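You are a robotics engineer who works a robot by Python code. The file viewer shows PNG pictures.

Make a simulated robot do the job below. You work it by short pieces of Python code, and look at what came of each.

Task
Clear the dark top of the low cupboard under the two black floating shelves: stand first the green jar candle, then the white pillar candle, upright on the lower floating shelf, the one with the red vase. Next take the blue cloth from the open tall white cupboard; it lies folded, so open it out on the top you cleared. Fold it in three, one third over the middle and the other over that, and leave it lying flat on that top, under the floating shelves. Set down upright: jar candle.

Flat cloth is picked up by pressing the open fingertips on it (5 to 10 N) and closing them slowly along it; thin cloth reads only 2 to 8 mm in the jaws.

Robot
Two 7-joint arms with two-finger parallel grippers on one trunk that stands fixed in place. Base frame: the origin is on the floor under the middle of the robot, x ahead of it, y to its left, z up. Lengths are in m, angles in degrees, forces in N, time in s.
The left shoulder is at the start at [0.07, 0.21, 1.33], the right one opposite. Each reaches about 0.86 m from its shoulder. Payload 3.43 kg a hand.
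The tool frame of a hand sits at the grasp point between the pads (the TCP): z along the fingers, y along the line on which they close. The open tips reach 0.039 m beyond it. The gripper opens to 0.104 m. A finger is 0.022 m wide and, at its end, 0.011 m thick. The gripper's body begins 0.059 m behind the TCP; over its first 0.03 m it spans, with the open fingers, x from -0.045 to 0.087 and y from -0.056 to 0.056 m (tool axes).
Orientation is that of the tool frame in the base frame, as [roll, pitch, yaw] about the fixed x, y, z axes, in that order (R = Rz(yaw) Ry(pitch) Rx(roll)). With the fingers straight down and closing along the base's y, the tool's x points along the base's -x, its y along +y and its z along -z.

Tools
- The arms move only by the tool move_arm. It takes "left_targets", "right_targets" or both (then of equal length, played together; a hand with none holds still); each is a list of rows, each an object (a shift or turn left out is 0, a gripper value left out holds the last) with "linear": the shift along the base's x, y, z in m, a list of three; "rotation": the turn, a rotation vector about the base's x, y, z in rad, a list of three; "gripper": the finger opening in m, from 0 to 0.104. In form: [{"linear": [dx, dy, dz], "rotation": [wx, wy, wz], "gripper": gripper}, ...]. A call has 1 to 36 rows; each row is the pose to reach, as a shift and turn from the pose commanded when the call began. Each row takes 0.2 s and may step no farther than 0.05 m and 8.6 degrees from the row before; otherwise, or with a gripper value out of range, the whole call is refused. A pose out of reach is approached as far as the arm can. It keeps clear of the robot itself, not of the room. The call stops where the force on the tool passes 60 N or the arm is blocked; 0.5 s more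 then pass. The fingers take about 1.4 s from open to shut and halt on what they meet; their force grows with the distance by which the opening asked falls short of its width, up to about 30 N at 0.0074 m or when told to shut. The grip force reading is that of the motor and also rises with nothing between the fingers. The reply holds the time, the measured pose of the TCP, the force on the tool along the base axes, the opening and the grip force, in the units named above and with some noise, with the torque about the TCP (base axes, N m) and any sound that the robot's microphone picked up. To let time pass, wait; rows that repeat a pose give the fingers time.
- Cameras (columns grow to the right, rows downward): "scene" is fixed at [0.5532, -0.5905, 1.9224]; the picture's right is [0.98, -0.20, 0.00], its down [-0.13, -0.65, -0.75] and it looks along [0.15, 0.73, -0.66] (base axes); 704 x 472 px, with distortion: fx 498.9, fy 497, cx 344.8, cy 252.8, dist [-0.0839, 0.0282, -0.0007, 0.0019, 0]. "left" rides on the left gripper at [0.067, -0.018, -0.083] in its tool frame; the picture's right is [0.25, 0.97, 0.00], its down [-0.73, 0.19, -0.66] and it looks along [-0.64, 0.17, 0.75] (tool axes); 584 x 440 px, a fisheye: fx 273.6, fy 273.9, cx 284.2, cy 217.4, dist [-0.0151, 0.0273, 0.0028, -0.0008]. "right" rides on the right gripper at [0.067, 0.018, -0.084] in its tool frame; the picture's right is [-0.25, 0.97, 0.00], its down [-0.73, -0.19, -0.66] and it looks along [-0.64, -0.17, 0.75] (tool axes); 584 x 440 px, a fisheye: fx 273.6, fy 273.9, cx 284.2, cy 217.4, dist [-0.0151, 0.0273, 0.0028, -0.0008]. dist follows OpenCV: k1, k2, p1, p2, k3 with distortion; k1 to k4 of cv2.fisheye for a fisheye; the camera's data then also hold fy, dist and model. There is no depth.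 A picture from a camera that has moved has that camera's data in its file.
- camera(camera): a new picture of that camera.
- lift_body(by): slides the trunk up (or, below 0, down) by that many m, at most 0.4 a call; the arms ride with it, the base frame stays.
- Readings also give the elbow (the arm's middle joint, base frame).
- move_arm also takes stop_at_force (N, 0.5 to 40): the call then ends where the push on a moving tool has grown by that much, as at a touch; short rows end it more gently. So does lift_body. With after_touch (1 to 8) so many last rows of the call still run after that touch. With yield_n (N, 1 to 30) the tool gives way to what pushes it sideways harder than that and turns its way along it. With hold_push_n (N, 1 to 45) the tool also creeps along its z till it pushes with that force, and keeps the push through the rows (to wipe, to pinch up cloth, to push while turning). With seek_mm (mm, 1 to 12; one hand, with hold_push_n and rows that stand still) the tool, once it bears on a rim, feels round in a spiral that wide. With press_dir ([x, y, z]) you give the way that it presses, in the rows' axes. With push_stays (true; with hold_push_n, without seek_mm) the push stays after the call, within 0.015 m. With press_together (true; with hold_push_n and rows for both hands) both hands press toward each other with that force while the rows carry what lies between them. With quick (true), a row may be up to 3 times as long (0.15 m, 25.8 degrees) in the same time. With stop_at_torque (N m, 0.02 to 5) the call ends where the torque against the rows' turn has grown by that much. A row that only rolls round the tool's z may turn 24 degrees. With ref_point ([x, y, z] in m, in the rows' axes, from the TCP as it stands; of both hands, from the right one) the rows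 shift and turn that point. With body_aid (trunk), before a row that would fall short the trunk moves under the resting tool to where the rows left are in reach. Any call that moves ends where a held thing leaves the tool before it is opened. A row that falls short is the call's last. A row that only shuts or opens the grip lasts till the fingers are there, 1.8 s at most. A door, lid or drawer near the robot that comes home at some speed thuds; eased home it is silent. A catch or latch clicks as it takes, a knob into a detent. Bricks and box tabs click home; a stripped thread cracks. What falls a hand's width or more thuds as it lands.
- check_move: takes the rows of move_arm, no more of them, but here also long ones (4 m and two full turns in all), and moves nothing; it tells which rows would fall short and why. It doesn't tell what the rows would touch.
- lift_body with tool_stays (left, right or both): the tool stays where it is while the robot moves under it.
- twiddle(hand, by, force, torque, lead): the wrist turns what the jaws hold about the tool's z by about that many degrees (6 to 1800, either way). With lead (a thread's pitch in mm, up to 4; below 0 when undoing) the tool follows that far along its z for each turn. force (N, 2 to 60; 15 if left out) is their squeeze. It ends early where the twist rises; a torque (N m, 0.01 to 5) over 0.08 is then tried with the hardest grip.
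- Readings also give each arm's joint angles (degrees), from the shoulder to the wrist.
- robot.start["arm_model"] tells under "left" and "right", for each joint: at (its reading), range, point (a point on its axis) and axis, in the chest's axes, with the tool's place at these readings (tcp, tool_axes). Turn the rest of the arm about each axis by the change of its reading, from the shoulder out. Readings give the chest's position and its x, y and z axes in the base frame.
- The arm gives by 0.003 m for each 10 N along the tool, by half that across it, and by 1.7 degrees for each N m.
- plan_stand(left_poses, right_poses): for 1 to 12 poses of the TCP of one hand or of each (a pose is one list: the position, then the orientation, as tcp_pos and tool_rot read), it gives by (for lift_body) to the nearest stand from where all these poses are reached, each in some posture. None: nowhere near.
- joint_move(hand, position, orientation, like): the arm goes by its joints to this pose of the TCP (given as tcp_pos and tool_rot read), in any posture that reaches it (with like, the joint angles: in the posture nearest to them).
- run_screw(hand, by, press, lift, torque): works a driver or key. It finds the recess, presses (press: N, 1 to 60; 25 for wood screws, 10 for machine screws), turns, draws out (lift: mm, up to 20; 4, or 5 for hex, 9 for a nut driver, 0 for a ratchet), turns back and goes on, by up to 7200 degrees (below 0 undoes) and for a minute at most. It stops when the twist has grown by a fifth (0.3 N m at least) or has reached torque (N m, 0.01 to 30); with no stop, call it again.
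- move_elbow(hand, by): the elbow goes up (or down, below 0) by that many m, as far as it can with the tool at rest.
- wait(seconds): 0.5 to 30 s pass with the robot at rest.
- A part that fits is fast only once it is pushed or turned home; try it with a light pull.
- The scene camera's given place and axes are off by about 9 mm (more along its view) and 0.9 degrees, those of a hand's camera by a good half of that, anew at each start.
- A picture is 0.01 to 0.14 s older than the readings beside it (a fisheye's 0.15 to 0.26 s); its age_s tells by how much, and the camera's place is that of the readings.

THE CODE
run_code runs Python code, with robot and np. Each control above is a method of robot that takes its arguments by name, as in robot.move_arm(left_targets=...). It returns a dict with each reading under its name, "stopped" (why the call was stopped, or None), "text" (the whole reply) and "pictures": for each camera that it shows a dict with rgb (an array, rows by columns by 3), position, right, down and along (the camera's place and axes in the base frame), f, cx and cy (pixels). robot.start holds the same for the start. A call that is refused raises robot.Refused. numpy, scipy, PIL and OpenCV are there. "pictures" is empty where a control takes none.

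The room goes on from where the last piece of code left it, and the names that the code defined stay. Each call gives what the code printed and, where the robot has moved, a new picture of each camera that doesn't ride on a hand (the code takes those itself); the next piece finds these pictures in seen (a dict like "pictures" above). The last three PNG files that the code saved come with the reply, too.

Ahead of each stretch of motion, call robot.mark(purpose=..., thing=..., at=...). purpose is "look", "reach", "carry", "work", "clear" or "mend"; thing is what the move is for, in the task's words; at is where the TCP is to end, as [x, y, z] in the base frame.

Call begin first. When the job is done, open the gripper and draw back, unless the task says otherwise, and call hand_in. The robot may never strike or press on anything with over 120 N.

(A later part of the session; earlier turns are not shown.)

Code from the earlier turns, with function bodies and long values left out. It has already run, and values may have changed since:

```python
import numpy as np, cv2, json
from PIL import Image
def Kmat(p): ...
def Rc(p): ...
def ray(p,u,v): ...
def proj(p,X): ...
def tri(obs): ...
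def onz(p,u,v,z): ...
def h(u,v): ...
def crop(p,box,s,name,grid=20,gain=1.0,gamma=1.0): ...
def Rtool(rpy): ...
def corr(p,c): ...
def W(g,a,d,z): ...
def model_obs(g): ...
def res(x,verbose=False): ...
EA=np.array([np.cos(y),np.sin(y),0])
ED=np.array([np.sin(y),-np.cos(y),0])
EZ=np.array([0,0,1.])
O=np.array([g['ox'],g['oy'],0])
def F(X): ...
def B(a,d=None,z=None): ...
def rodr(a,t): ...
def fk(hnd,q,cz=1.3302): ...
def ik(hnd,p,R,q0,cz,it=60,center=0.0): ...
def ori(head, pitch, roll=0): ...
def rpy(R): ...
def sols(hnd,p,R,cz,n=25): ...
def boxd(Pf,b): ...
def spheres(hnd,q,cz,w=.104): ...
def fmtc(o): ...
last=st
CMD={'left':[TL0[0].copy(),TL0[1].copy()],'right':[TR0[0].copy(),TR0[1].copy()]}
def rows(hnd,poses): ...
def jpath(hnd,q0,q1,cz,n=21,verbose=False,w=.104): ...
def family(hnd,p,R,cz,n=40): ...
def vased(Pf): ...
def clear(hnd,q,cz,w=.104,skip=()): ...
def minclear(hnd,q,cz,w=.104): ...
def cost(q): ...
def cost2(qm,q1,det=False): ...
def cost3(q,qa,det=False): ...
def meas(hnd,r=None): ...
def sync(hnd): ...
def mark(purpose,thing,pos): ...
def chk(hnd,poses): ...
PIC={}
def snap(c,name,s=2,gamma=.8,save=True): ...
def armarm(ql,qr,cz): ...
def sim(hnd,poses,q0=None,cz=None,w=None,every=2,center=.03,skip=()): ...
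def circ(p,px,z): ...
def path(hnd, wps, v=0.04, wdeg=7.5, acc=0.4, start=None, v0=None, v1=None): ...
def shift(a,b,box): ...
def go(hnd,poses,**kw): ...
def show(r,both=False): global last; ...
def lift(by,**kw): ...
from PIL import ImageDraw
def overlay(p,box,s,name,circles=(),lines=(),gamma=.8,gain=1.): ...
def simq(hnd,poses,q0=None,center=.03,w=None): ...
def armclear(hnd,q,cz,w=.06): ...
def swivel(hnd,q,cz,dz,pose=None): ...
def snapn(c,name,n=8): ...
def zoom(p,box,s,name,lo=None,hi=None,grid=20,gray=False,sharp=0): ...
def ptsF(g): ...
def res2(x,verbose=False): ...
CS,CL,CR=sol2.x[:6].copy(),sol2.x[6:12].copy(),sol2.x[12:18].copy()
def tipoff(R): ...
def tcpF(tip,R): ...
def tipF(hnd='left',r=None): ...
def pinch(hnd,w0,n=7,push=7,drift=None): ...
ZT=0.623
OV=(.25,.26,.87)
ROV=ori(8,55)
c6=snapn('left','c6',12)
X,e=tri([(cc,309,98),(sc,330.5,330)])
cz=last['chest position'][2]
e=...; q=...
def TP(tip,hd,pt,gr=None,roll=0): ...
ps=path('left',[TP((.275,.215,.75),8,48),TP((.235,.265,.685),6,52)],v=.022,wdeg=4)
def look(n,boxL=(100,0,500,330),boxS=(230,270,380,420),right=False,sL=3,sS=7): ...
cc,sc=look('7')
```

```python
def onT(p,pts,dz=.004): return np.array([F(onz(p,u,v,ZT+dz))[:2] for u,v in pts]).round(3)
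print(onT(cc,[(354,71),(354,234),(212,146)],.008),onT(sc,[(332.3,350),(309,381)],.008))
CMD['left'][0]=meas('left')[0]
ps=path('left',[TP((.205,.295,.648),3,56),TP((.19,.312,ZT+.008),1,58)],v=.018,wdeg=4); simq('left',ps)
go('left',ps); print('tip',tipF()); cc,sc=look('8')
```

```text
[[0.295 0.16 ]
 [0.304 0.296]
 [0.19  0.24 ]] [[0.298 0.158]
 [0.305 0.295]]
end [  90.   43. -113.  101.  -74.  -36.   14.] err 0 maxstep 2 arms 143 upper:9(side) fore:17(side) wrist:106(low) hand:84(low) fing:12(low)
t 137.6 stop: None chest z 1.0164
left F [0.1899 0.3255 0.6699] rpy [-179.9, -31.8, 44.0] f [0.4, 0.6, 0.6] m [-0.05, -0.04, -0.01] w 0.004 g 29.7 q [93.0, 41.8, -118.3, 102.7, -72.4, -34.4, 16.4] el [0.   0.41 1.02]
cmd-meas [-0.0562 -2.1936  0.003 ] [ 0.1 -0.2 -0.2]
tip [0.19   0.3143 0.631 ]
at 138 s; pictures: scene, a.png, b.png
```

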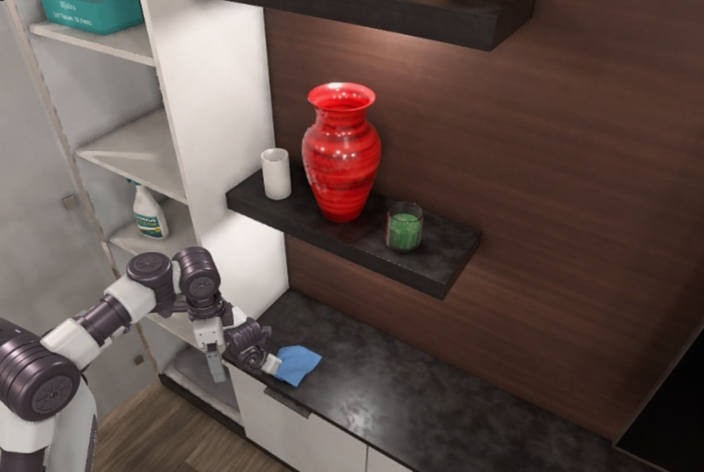

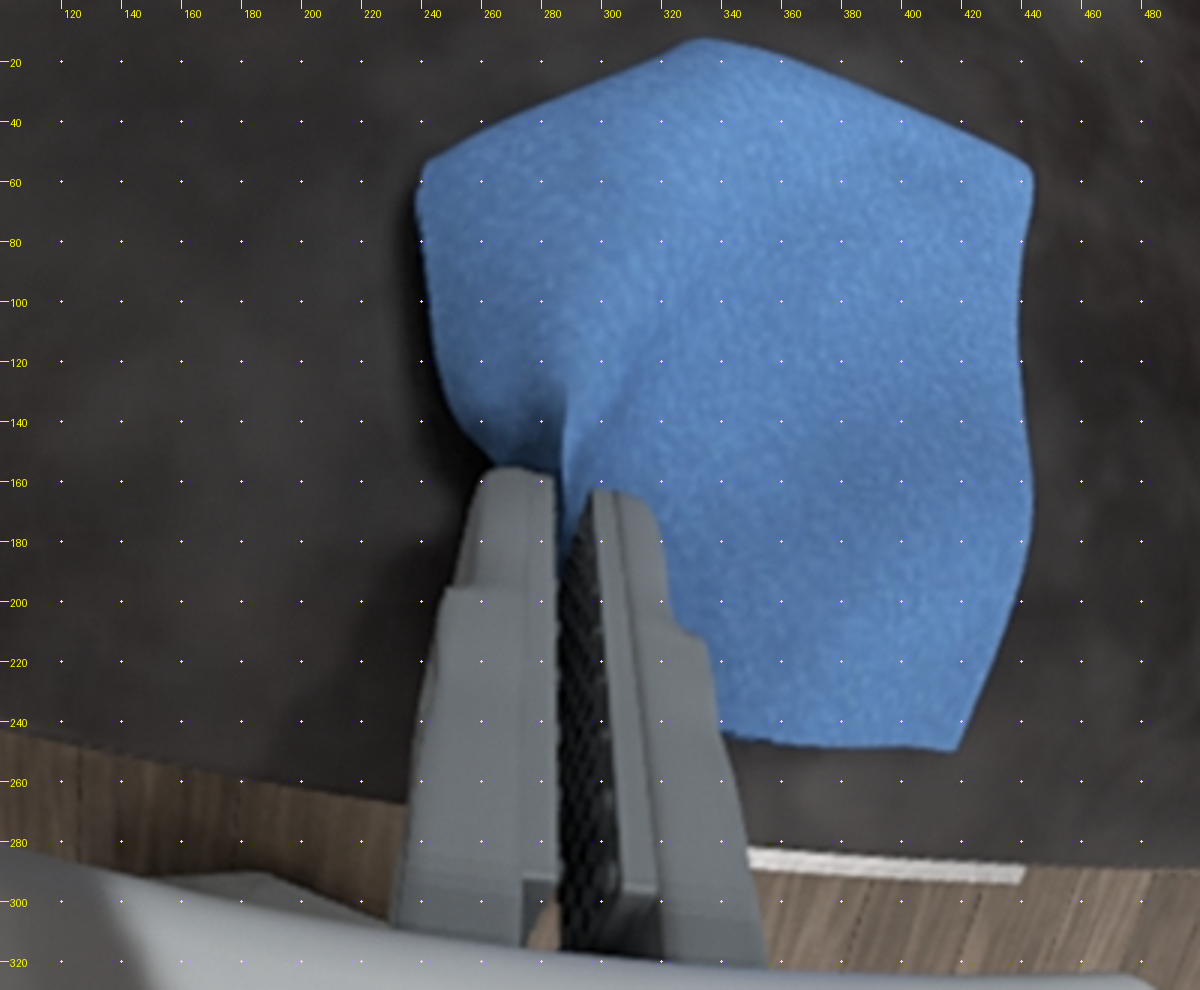

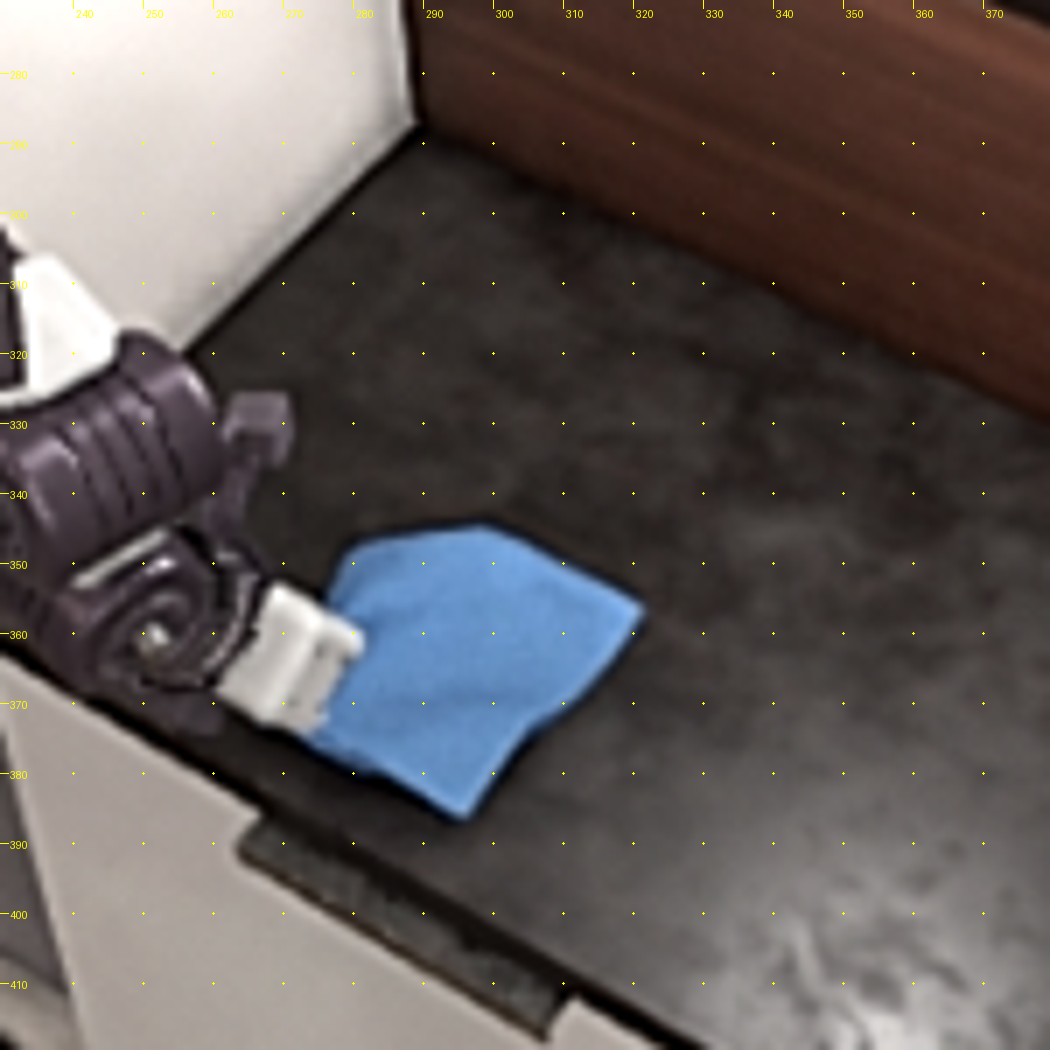

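```python
CMD['left'][0]=meas('left')[0]
p0,R0=CMD['left']
mark('clear','blue cloth',tcpF((.18,.30,ZT+.07),ori(1,50)))
ps=[(p0-EA*.004-EZ*.002,R0,.012),(p0-EA*.009-EZ*.003,R0,.024),(p0-EA*.014-EZ*.003,R0,.036),(p0-EA*.019-EZ*.003,R0,.048),(p0-EA*.02-EZ*.002,R0,.052)]
ps+=path('left',[TP((.172,.314,ZT+.035),1,56),TP((.18,.30,ZT+.07),1,50)],v=.02,wdeg=4,start=ps[-1][:2])
go('left',ps); print('tip',tipF()); cc,sc=look('9')
```

```text
t 140.2 stop: None chest z 1.0206
left F [0.1786 0.3149 0.7322] rpy [-179.8, -39.7, 43.7] f [-0.3, -0.5, 0.3] m [-0.02, -0.02, 0.02] w 0.0522 g 0.0 q [104.1, 39.8, -127.5, 110.8, -76.7, -36.1, 26.8] el [0.   0.41 1.07]
cmd-meas [ 1.1256  1.7537 -2.2536] [ 0.1 -0.3  0. ]
tip [0.1788 0.2984 0.6952]
at 140 s; pictures: scene, a.png, b.png
```

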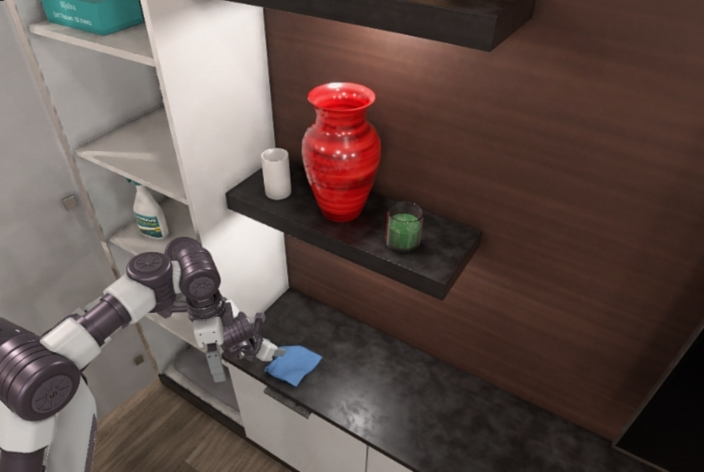

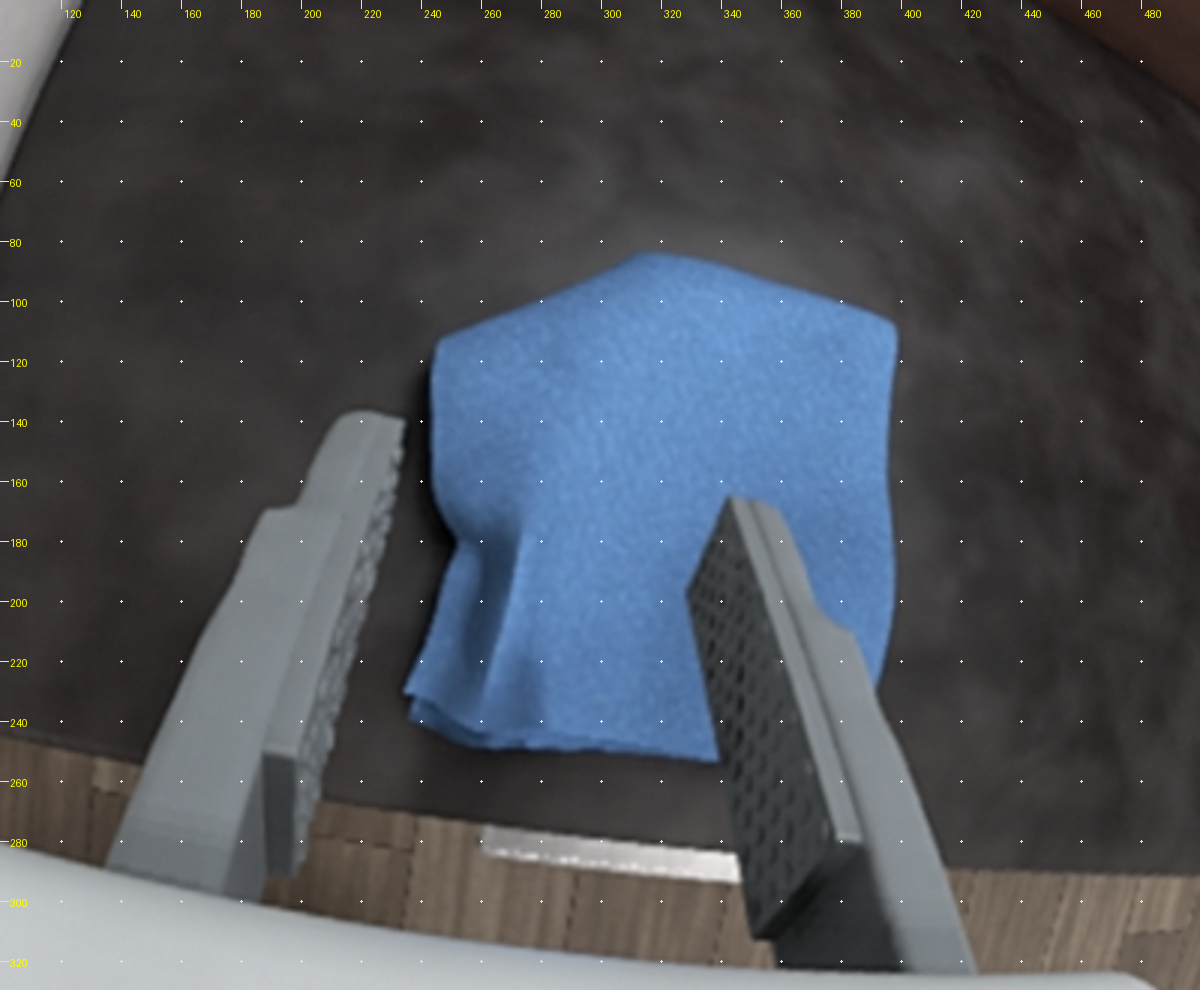

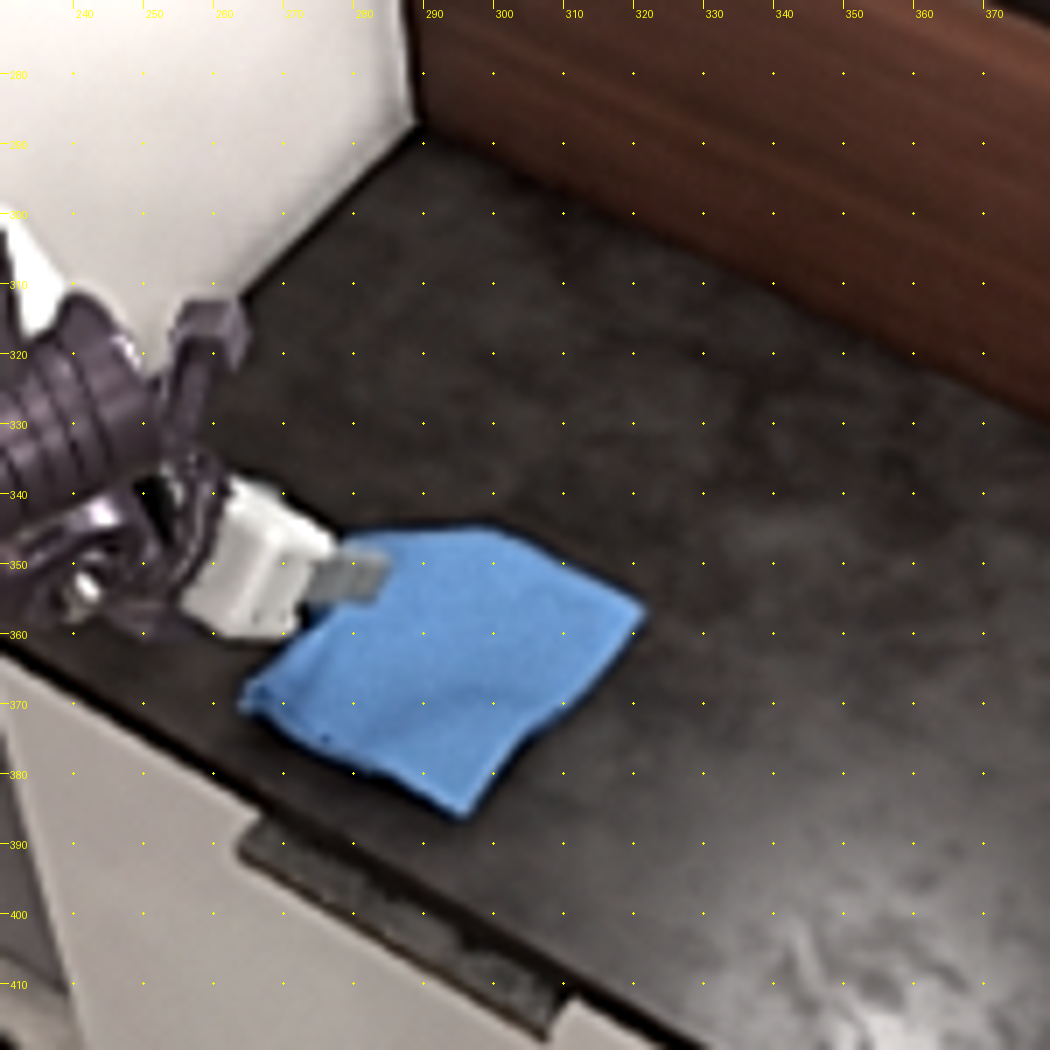

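```python
def topview(p,name,z=None,ar=(0.0,.5),dr=(0,.42),s=2400,lo=0,hi=220,marks=(),ret=False):
    z=ZT+.003 if z is None else z
    A,D=np.meshgrid(np.arange(ar[0],ar[1],1/s),np.arange(dr[0],dr[1],1/s))
    X=O+A.reshape(-1,1)*EA+D.reshape(-1,1)*ED+z*EZ
    if p.get('model')=='fisheye': uv=proj(p,X)
    else:
        c=(X-p['position'])@Rc(p).T; x=c[:,0]/c[:,2]; y=c[:,1]/c[:,2]; k1,k2,p1,p2,k3=p['dist']; r2=x*x+y*y; f=1+k1*r2+k2*r2*r2
        uv=np.stack([p['cx']+p['f']*(x*f+2*p1*x*y+p2*(r2+2*x*x)),p['cy']+p['fy']*(y*f+p1*(r2+2*y*y)+2*p2*x*y)],1)
    im=cv2.remap(np.array(p['rgb'],np.float32),uv[:,0].reshape(A.shape).astype(np.float32),uv[:,1].reshape(A.shape).astype(np.float32),cv2.INTER_CUBIC)
    if ret: return im,A,D
    im=Image.fromarray((np.clip((im-lo)/(hi-lo),0,1)*255).astype(np.uint8)); d=ImageDraw.Draw(im)
    for a in np.arange(np.ceil(ar[0]/.05)*.05,ar[1],.05):
        d.text(((a-ar[0])*s+2,2),f'{a:.2f}',fill='yellow')
        for dd in np.arange(np.ceil(dr[0]/.05)*.05,dr[1],.05):
            x,y=(a-ar[0])*s,(dd-dr[0])*s; d.line([x-4,y,x+4,y],fill='yellow'); d.line([x,y-4,x,y+4],fill='yellow')
    for dd in np.arange(np.ceil(dr[0]/.05)*.05,dr[1],.05): d.text((2,(dd-dr[0])*s+2),f'{dd:.2f}',fill='yellow')
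    for m in marks: x,y=(m[0]-ar[0])*s,(m[1]-dr[0])*s; d.ellipse([x-5,y-5,x+5,y+5],outline='red')
    im.save(name)
topview(cc,'a.png',z=ZT+.01,ar=(.08,.36),dr=(.14,.39),s=4000)
zoom(PIC['c9'],(225,165,305,260),12,'b.png',lo=70,hi=220,gray=True,sharp=1.2,grid=10)
zoom(PIC['sc9'],(255,340,305,392),20,'c.png',lo=110,hi=235,gray=True,sharp=1.2,grid=10)
for nm,a,b in [('centre',(398,108),(321.7,356.5)),('far kink',(312,83),(298,344.5)),('loose top',(234,230),(264.5,367.5)),('loose bottom',(236,239),(263.3,370.5))]:
    X,e=tri([(cc,*a),(sc,*b)]); print(nm,F(X),e)
c8=corr(PIC['c8'],CL)
for nm,a,b in [('centre',(398,108),(443,57)),('far kink',(312,83),(333,12)),('left kink',(246,113),(241,54))]:
    X,e=tri([(cc,*a),(c8,*b)]); print(nm,F(X),e)
X,e=tri([(c8,418,249.5),(sc,295.7,387)]); print('FR',F(X),e)
```

```text
centre [0.2846 0.1983 0.6312] [array([ 0.2, -0.4]), array([-0.1,  0.1])]
far kink [0.1975 0.2065 0.641 ] [array([ 0.1, -0.2]), array([-0.,  0.])]
loose top [0.1597 0.3333 0.6334] [array([ 1.2, -0.8]), array([-0.4,  0. ])]
loose bottom [0.1617 0.3411 0.6282] [array([ 0.2, -0.2]), array([-0.1, -0. ])]
centre [0.2893 0.1954 0.624 ] [array([0.5, 0.7]), array([-0.6, -0.9])]
far kink [0.2008 0.1987 0.6263] [array([0.6, 0.2]), array([-0.9, -0.3])]
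left kink [0.1482 0.2232 0.5782] [array([-0.4,  0.2]), array([ 0.5, -0.3])]
FR [0.286  0.3376 0.6358] [array([ 0.2, -0.2]), array([-0.1,  0. ])]
at 140 s; pictures: a.png, b.png, c.png
```

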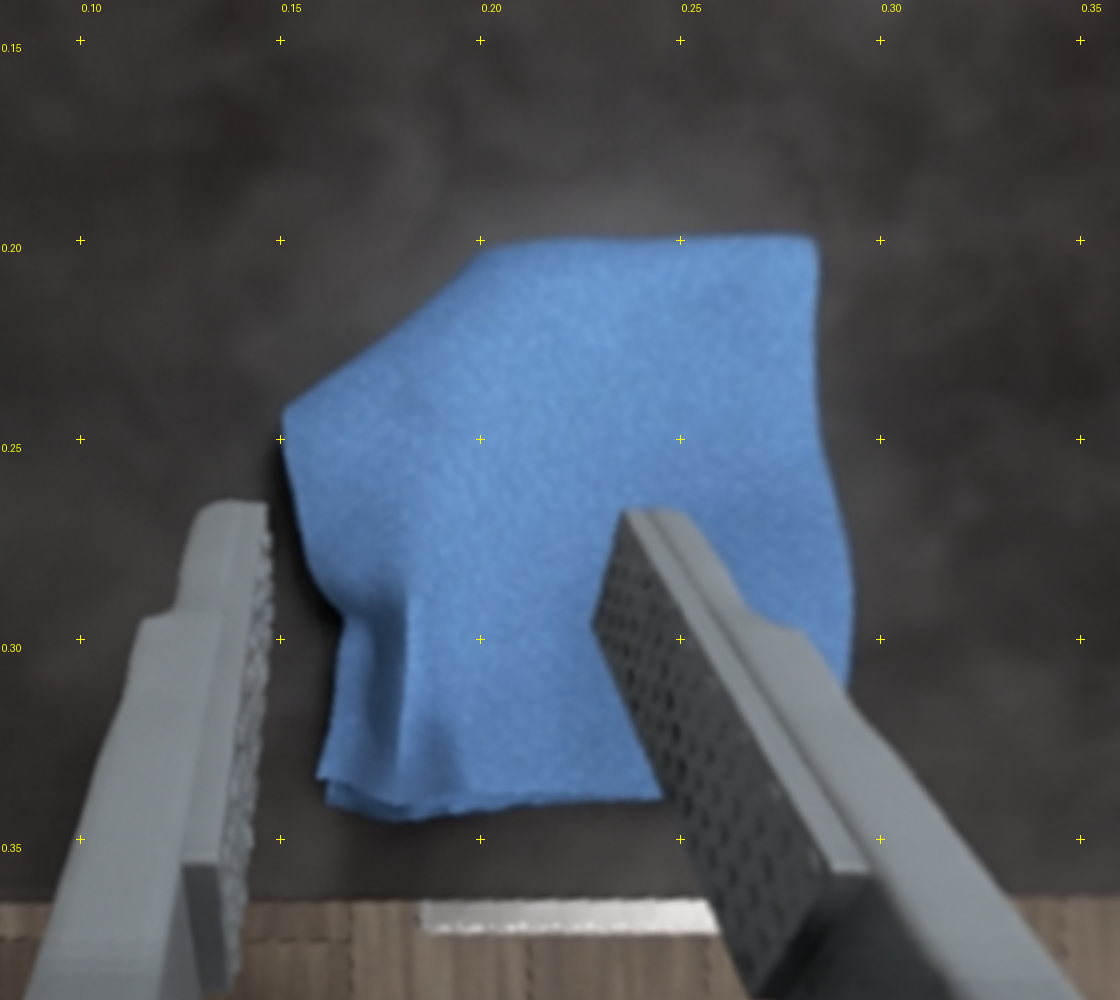

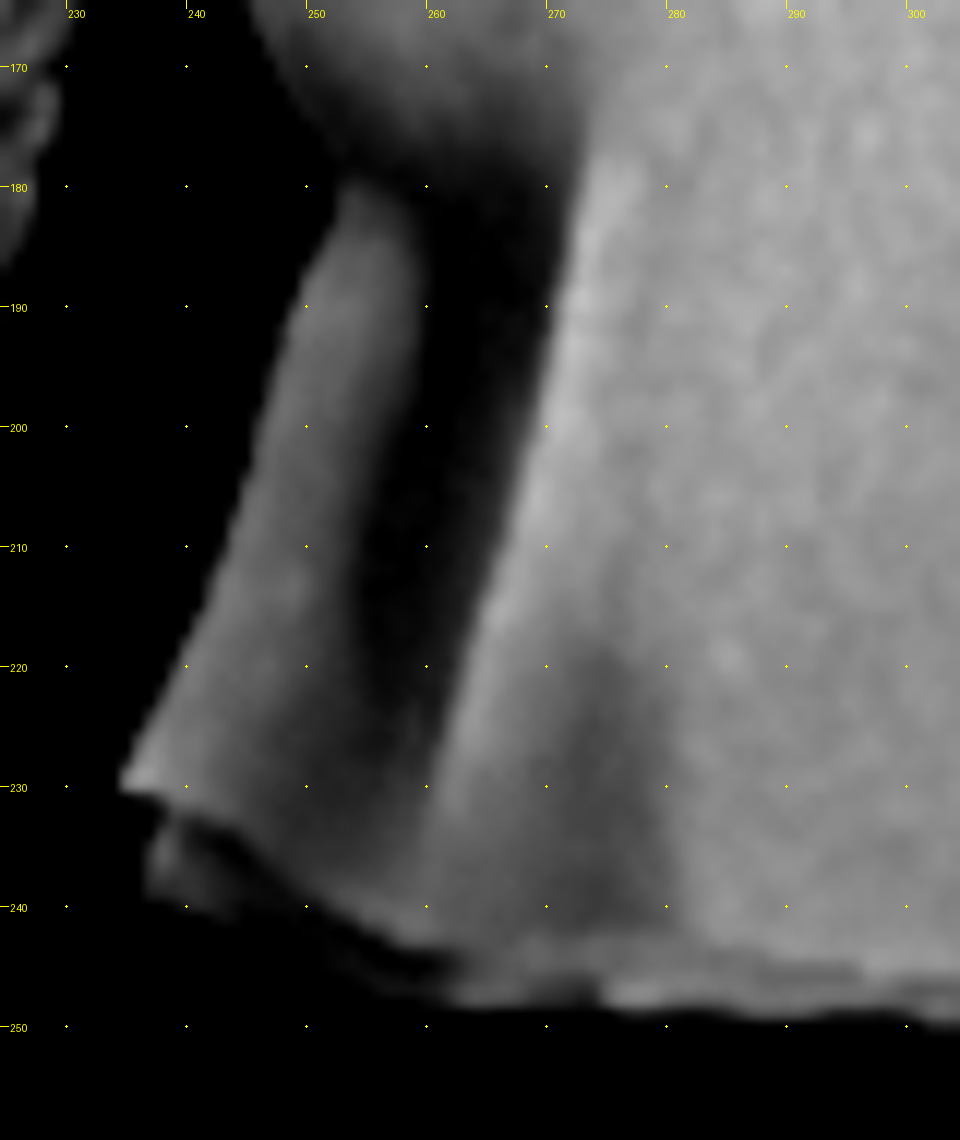

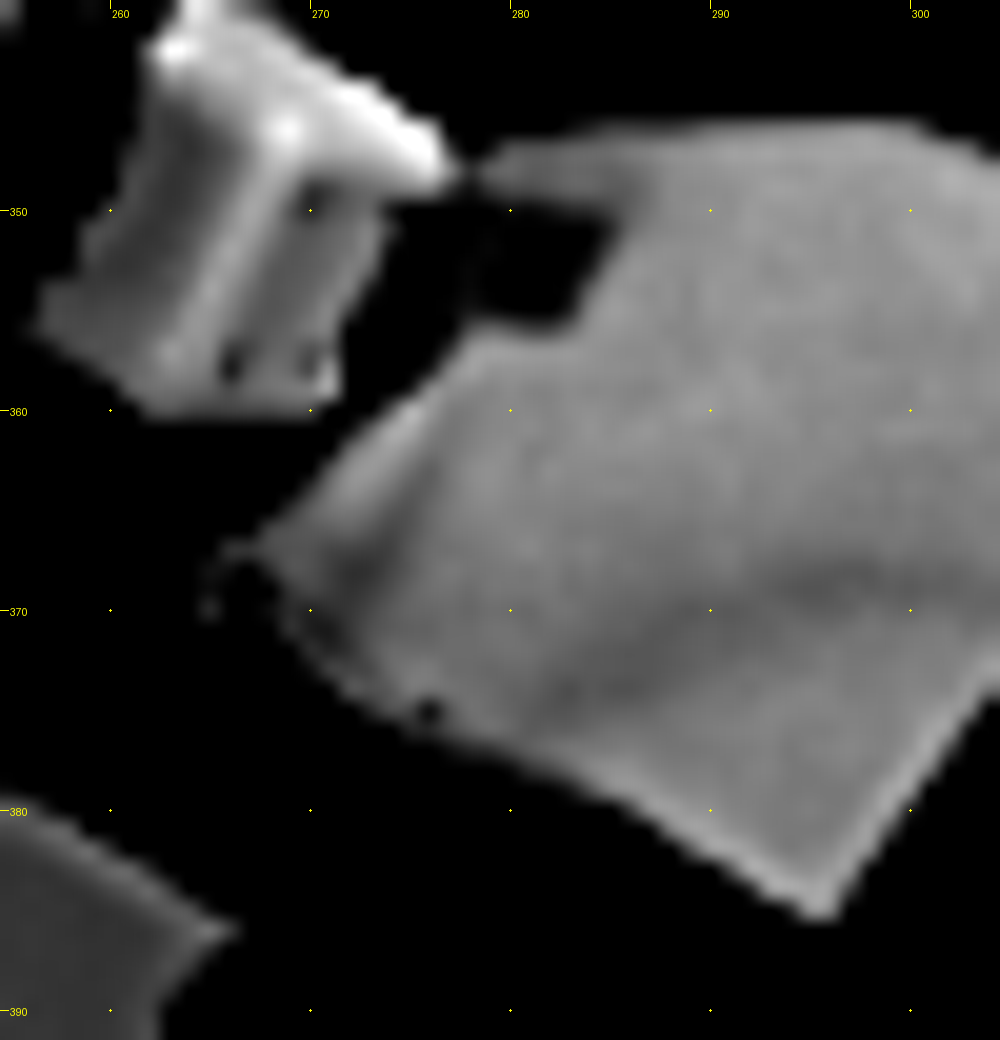

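```python
def plane(p,a,b):
    o,d1=ray(p,*a); _,d2=ray(p,*b); n=np.cross(d1,d2); return o,n/np.linalg.norm(n)
def hit(p,uv,pl):
    o,d=ray(p,*uv); return F(o+d*((pl[0]-o)@pl[1])/(d@pl[1]))
pl=plane(sc,(267,365.5),(277,356))
for uv in[(273,180),(270,200),(265,218),(260,235)]: print(uv,hit(cc,uv,pl))
pl=plane(sc,(281,379),(295.5,387))
for uv in[(300,249.5),(335,253)]: print('front edge',hit(cc,uv,pl))
zoom(PIC['sc9'],(255,340,305,392),20,'c.png',lo=20,hi=235,sharp=1.2,grid=10)
r=snapn('right','r9',6); zoom(r,(330,0,584,150),5,'b.png',lo=0,hi=220)
```

```text
(273, 180) [0.179  0.2944 0.659 ]
(270, 200) [0.1792 0.3082 0.6609]
(265, 218) [0.1781 0.3205 0.6603]
(260, 235) [0.1768 0.3323 0.6595]
front edge [0.2112 0.3404 0.6373]
front edge [0.2406 0.3393 0.6365]
at 140 s; pictures: c.png, b.png
```

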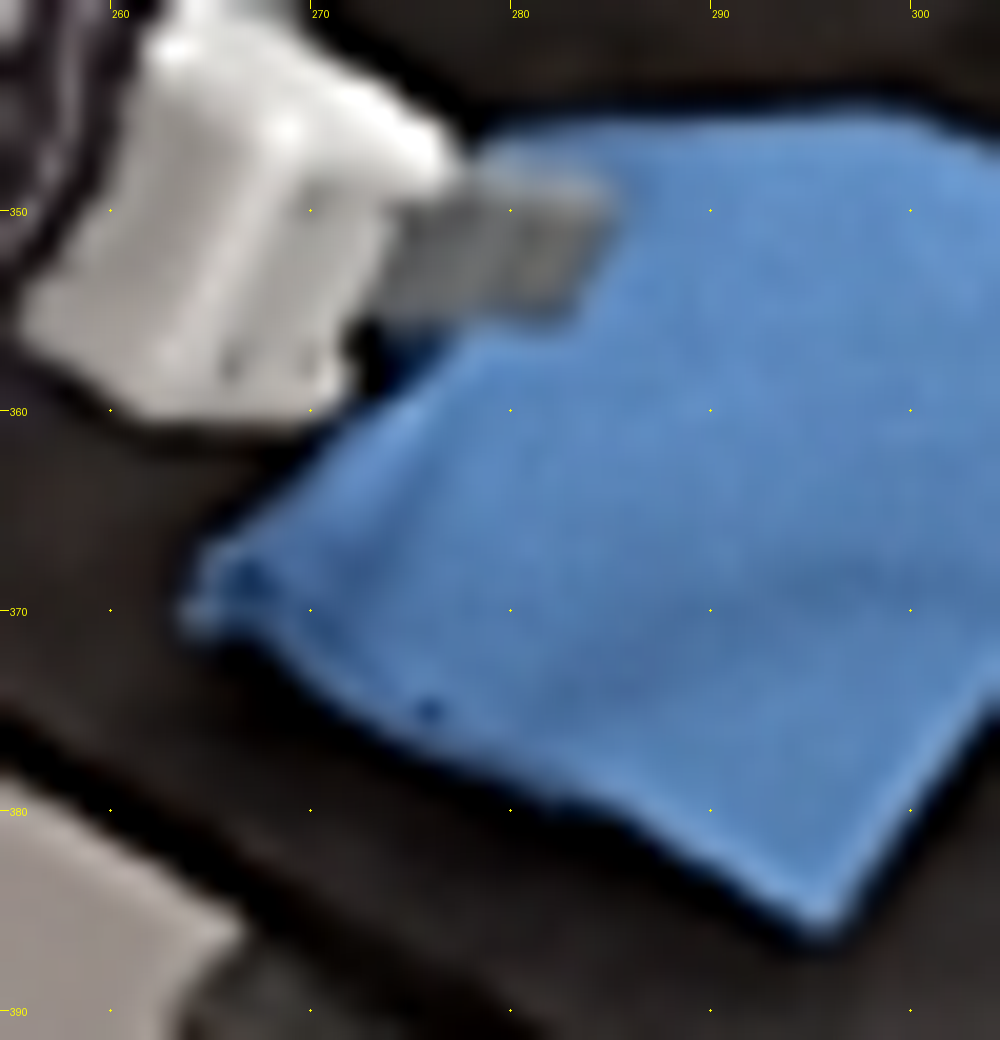

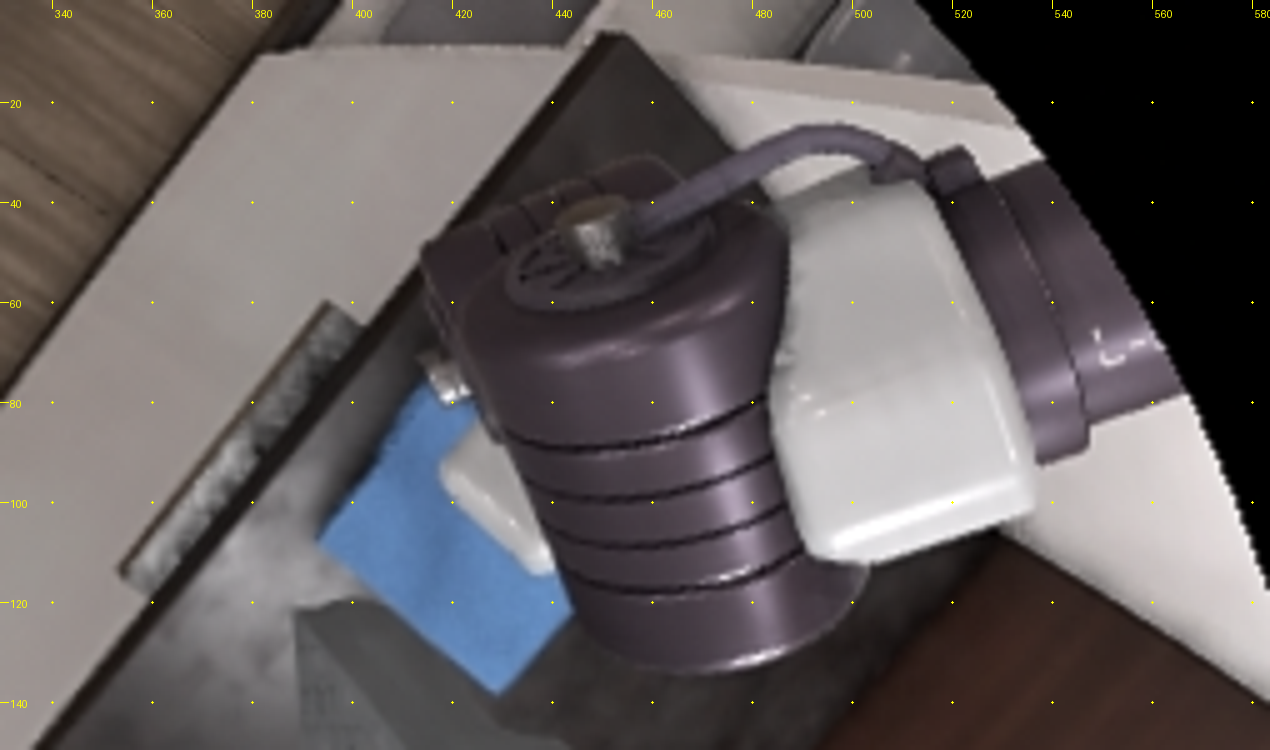

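```python
CMD['left'][0]=meas('left')[0]
ps=path('left',[TP((.125,.325,ZT+.045),-3,68,.03),TP((.112,.328,ZT+.014),-3,72,.03)],v=.025,wdeg=6); sim('left',ps,every=2); chk('left',ps)
mark('look','blue cloth',F(ps[-1][0])+[0,0,-.014])
go('left',ps); 
def touch(hnd,depth=.03,f=2.5,step=.002):
    p0,R0=CMD[hnd]; return go(hnd,[(p0-EZ*dz,R0,None) for dz in np.arange(step,depth+1e-6,step)],stop_at_force=f)
touch('left'); print('tip',tipF()); cc,sc=look('10')
```

```text
0 [0.171 0.318 0.732] [ 104.   42. -126.  111.  -76.  -35.   25.] e0 el [-0.01  0.41  1.07] upper:10(side) fore:20(side) wrist:130(side) hand:112(side) fing:76(low) arms:129
2 [0.142 0.327 0.722] [ 103.   49. -123.  111.  -74.  -28.   18.] e0 el [-0.05  0.41  1.06] upper:15(side) fore:21(side) wrist:100(side) hand:83(side) fing:63(low) arms:149
4 [0.119 0.33  0.697] [ 100.   55. -119.  107.  -71.  -21.   10.] e0 el [-0.08  0.41  1.04] upper:28(side) fore:15(side) wrist:69(side) hand:60(side) fing:36(low) arms:184
6 [0.112 0.33  0.677] [  95.   56. -117.  105.  -70.  -21.    6.] e0 el [-0.09  0.41  1.03] upper:32(side) fore:10(side) wrist:60(side) hand:53(side) fing:16(low) arms:203
every row is in reach
t 142.0 stop: None chest z 1.0207
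left F [0.1128 0.3308 0.677 ] rpy [-179.5, -17.7, 47.8] f [-0.6, 0.3, 0.0] m [-0.02, -0.01, -0.02] w 0.0298 g 0.1 q [100.5, 54.5, -124.4, 106.4, -66.3, -19.0, 8.1] el [-0.08  0.4   1.05]
cmd-meas [-0.7158 -1.2605  0.4904] [-0.1 -0.6 -0.1]
t 144.9 stop: stopped in row 12 (left hand): the force on the tool changed by as much as was asked; the commanded pose now lies on the row's line, as far along as the tool got chest z 1.0183
left F [0.1125 0.3307 0.6559] rpy [-179.7, -17.8, 47.7] f [0.5, 0.0, 0.4] m [-0.01, -0.04, 0.0] w 0.0295 g 0.1 q [96.7, 54.3, -122.7, 104.7, -64.9, -20.8, 6.8] el [-0.08  0.41  1.03]
cmd-meas [0. 0. 0.] [-0.  -0.3  0. ]
tip [0.1122 0.3293 0.6154]
at 145 s; pictures: scene, a.png, b.png
```

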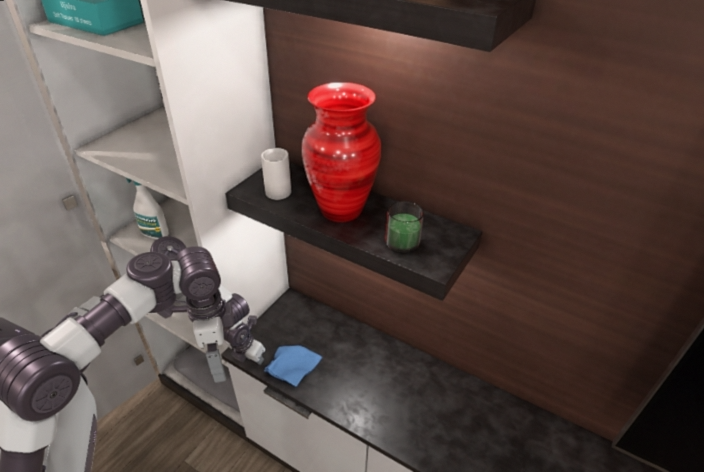

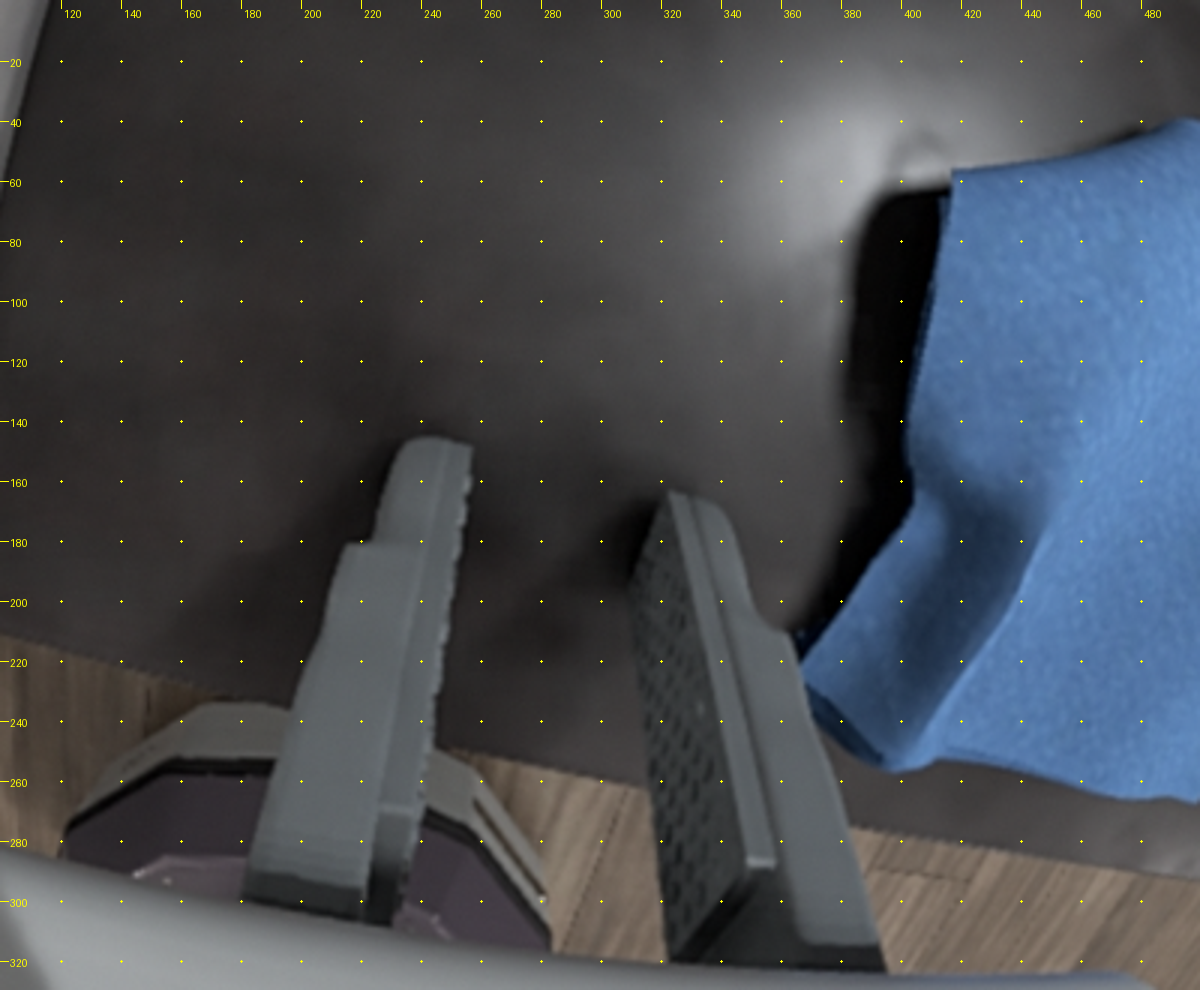

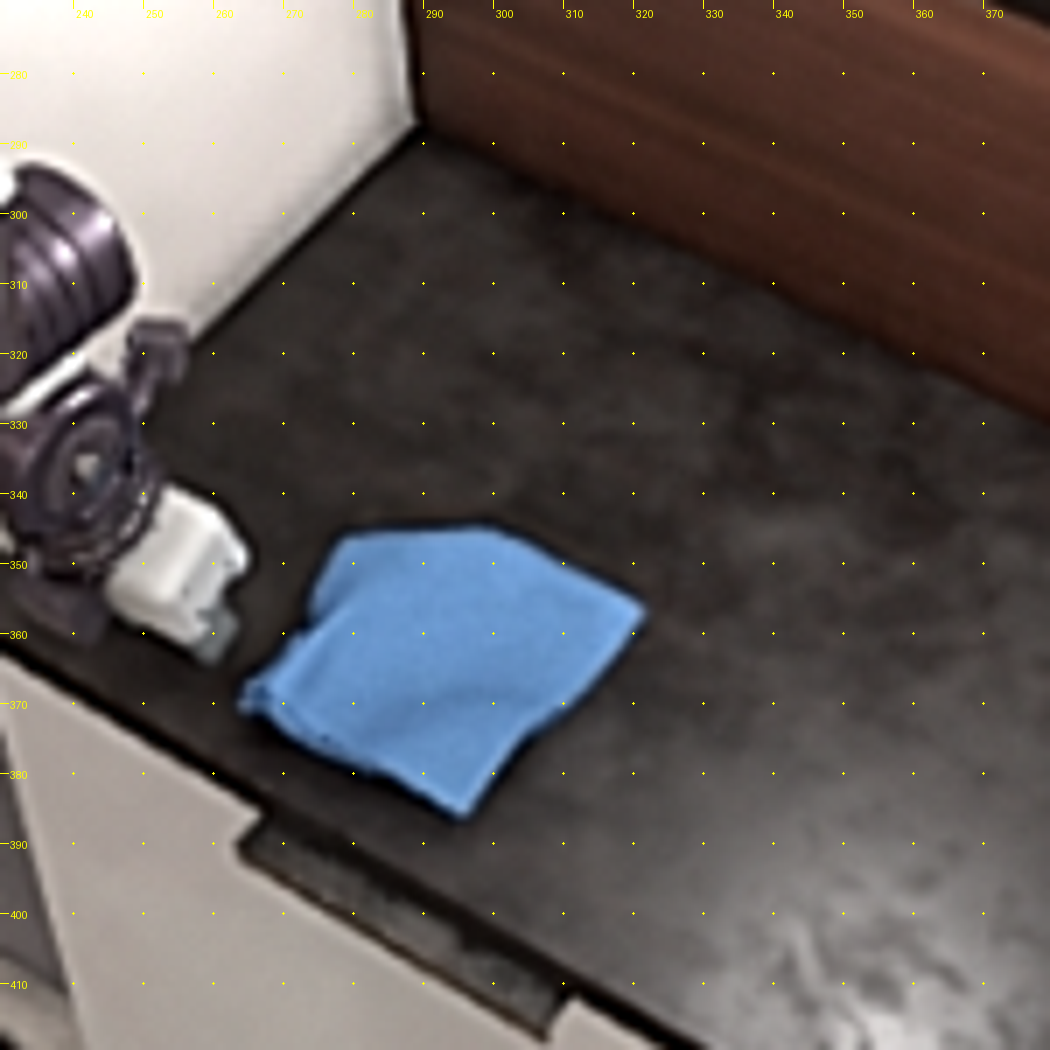

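```python
ZTIP=.6154
c9=corr(PIC['c9'],CL); c10=corr(PIC['c10'],CL); r10=corr(snapn('right','r10',8),CR)
zoom(PIC['c10'],(350,30,584,290),5,'a.png',lo=0,hi=220,sharp=1)
zoom(PIC['r10'],(380,50,470,145),11,'b.png',lo=0,hi=220,sharp=1,grid=10)
for nm,ob in [('loose top',[(c9,234.3,230),(c10,367,225)]),('left kink',[(c9,246,113),(c10,417,56),(sc,278.5,347)]),('far kink',[(c9,312,83),(c10,495,38)]),('notch',[(c9,252.5,179),(c10,404,167)])]:
    X,e=tri(ob); print(nm,F(X),e)
pl=plane(c10,(447,175),(403,247))
for uv in[(273,180),(270,200),(265,218),(260,235)]: print('crest',uv,hit(c9,uv,pl))
# dense stereo on the weave between c9 and c10
ar,dr=(.15,.30),(.19,.35); zs=np.arange(.612,.665,.001); sco=[]
for z in zs:
    a,A,D=topview(c9,'',z,ar,dr,s=1500,ret=True); b,_,_=topview(c10,'',z,ar,dr,s=1500,ret=True)
    hp=lambda x:cv2.GaussianBlur(x.mean(2),(0,0),.8)-cv2.GaussianBlur(x.mean(2),(0,0),3)
    a,b=hp(a),hp(b); G=lambda x:cv2.GaussianBlur(x,(0,0),9); sco.append(G(a*b)/np.sqrt(G(a*a)*G(b*b)+1e-6))
sco=np.array(sco); H=zs[sco.argmax(0)]; Q=sco.max(0)
print('      ',' '.join(f'{x:7.3f}' for x in A[0,7::15]))
for i in range(7,H.shape[0],15): print(f'{D[i,0]:.3f}',' '.join(f'{(H[i,j]-.6)*1000:3.0f}({Q[i,j]*100:2.0f})' for j in range(7,H.shape[1],15)))
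```

```text
loose top [0.1588 0.3343 0.6396] [array([-0.7,  1. ]), array([ 1.1, -1.3])]
left kink [0.1514 0.2475 0.6417] [array([-0.4,  2.6]), array([-0.6, -0.8]), array([ 0.4, -0.5])]
far kink [0.1981 0.2077 0.6388] [array([-0.1,  2.3]), array([ 1.2, -3.1])]
notch [0.165  0.2976 0.6426] [array([-1.9,  3.9]), array([ 3.9, -5.1])]
crest (273, 180) [0.1793 0.2942 0.6571]
crest (270, 200) [0.18   0.3078 0.6535]
crest (265, 218) [0.1789 0.3207 0.6524]
crest (260, 235) [0.1775 0.333  0.6516]
         0.155   0.165   0.175   0.185   0.195   0.205   0.215   0.225   0.235   0.245   0.255   0.265   0.275   0.285   0.295
0.195  12( 3)  12(10)  20(30)  28(20)  65(12)  63(31)  62(26)  16(66)  17(89)  19(91)  18(93)  17(94)  17(91)  18(74)  18(37)
0.205  35(24)  65(11)  29( 8)  47(10)  65(13)  65(26)  63(17)  17(39)  18(65)  19(69)  18(68)  18(65)  19(59)  35(47)  35(61)
0.215  40(29)  65(15)  49(23)  48(54)  46(32)  25(12)  24(10)  28( 9)  28(21)  65(30)  62(47)  60(46)  35(62)  35(79)  35(83)
0.225  38( 5)  53(37)  51(75)  50(68)  48(39)  24(19)  12(15)  42(12)  17( 6)  65(14)  62(30)  61(18)  33(77)  33(81)  33(76)
0.235  58(43)  55(63)  53(70)  51(62)  23(20)  24(24)  12(14)  41(16)  17(18)  54(11)  54(12)  33(18)  33(86)  33(93)  33(93)
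0.245  59(51)  57(63)  55(54)  50(16)  50(19)  15(21)  14(14)  53(23)  53(17)  43(11)  24(13)  22(15)  33(85)  33(92)  33(91)
0.255  44(79)  44(65)  32(13)  48(15)  50(13)  32(17)  32(25)  32(23)  52(17)  43(16)  54(17)  21(26)  33(74)  33(77)  34(66)
0.265  44(92)  43(86)  45(16)  50(25)  51(25)  45(18)  31(25)  53(15)  53(13)  61(21)  55(22)  28(15)  35(45)  35(45)  37(33)
0.275  43(90)  43(84)  43(26)  50(28)  51(21)  31(17)  45(12)  54(29)  53(17)  12(10)  13(21)  13(15)  38(21)  40(23)  44(27)
0.285  41(71)  41(52)  58(42)  58(48)  58(22)  19(14)  16(14)  54(26)  15(18)  45(10)  12(12)  30(19)  47(24)  47(44)  47(57)
0.295  38(46)  39(39)  58(66)  57(78)  57(44)  45(12)  18(17)  48(21)  15(27)  56(20)  55(16)  49(15)  48(77)  48(85)  48(85)
0.305  39(49)  40(63)  57(64)  57(85)  57(48)  30(20)  18(15)  48(22)  37(17)  18(20)  42(17)  22(19)  48(78)  48(85)  48(82)
0.315  37(73)  37(73)  56(54)  56(67)  38(20)  62(16)  32(14)  31(10)  29(15)  28(15)  14(15)  44(19)  47(29)  48(36)  48(31)
0.325  37(72)  37(82)  55(59)  55(52)  36(29)  49(41)  52(56)  56(35)  50(20)  34(14)  33(18)  14(16)  13(16)  28(15)  36(30)
0.335  37(37)  37(30)  54(19)  48(26)  46(53)  46(73)  51(78)  55(79)  55(50)  52(12)  20(10)  15(16)  14(20)  13(28)  65(34)
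0.345  50(22)  49(22)  50(36)  49(53)  46(65)  46(81)  50(81)  54(89)  54(68)  52(21)  21(11)  21(21)  57(30)  22(15)  65(35)
at 145 s; pictures: a.png, b.png
```

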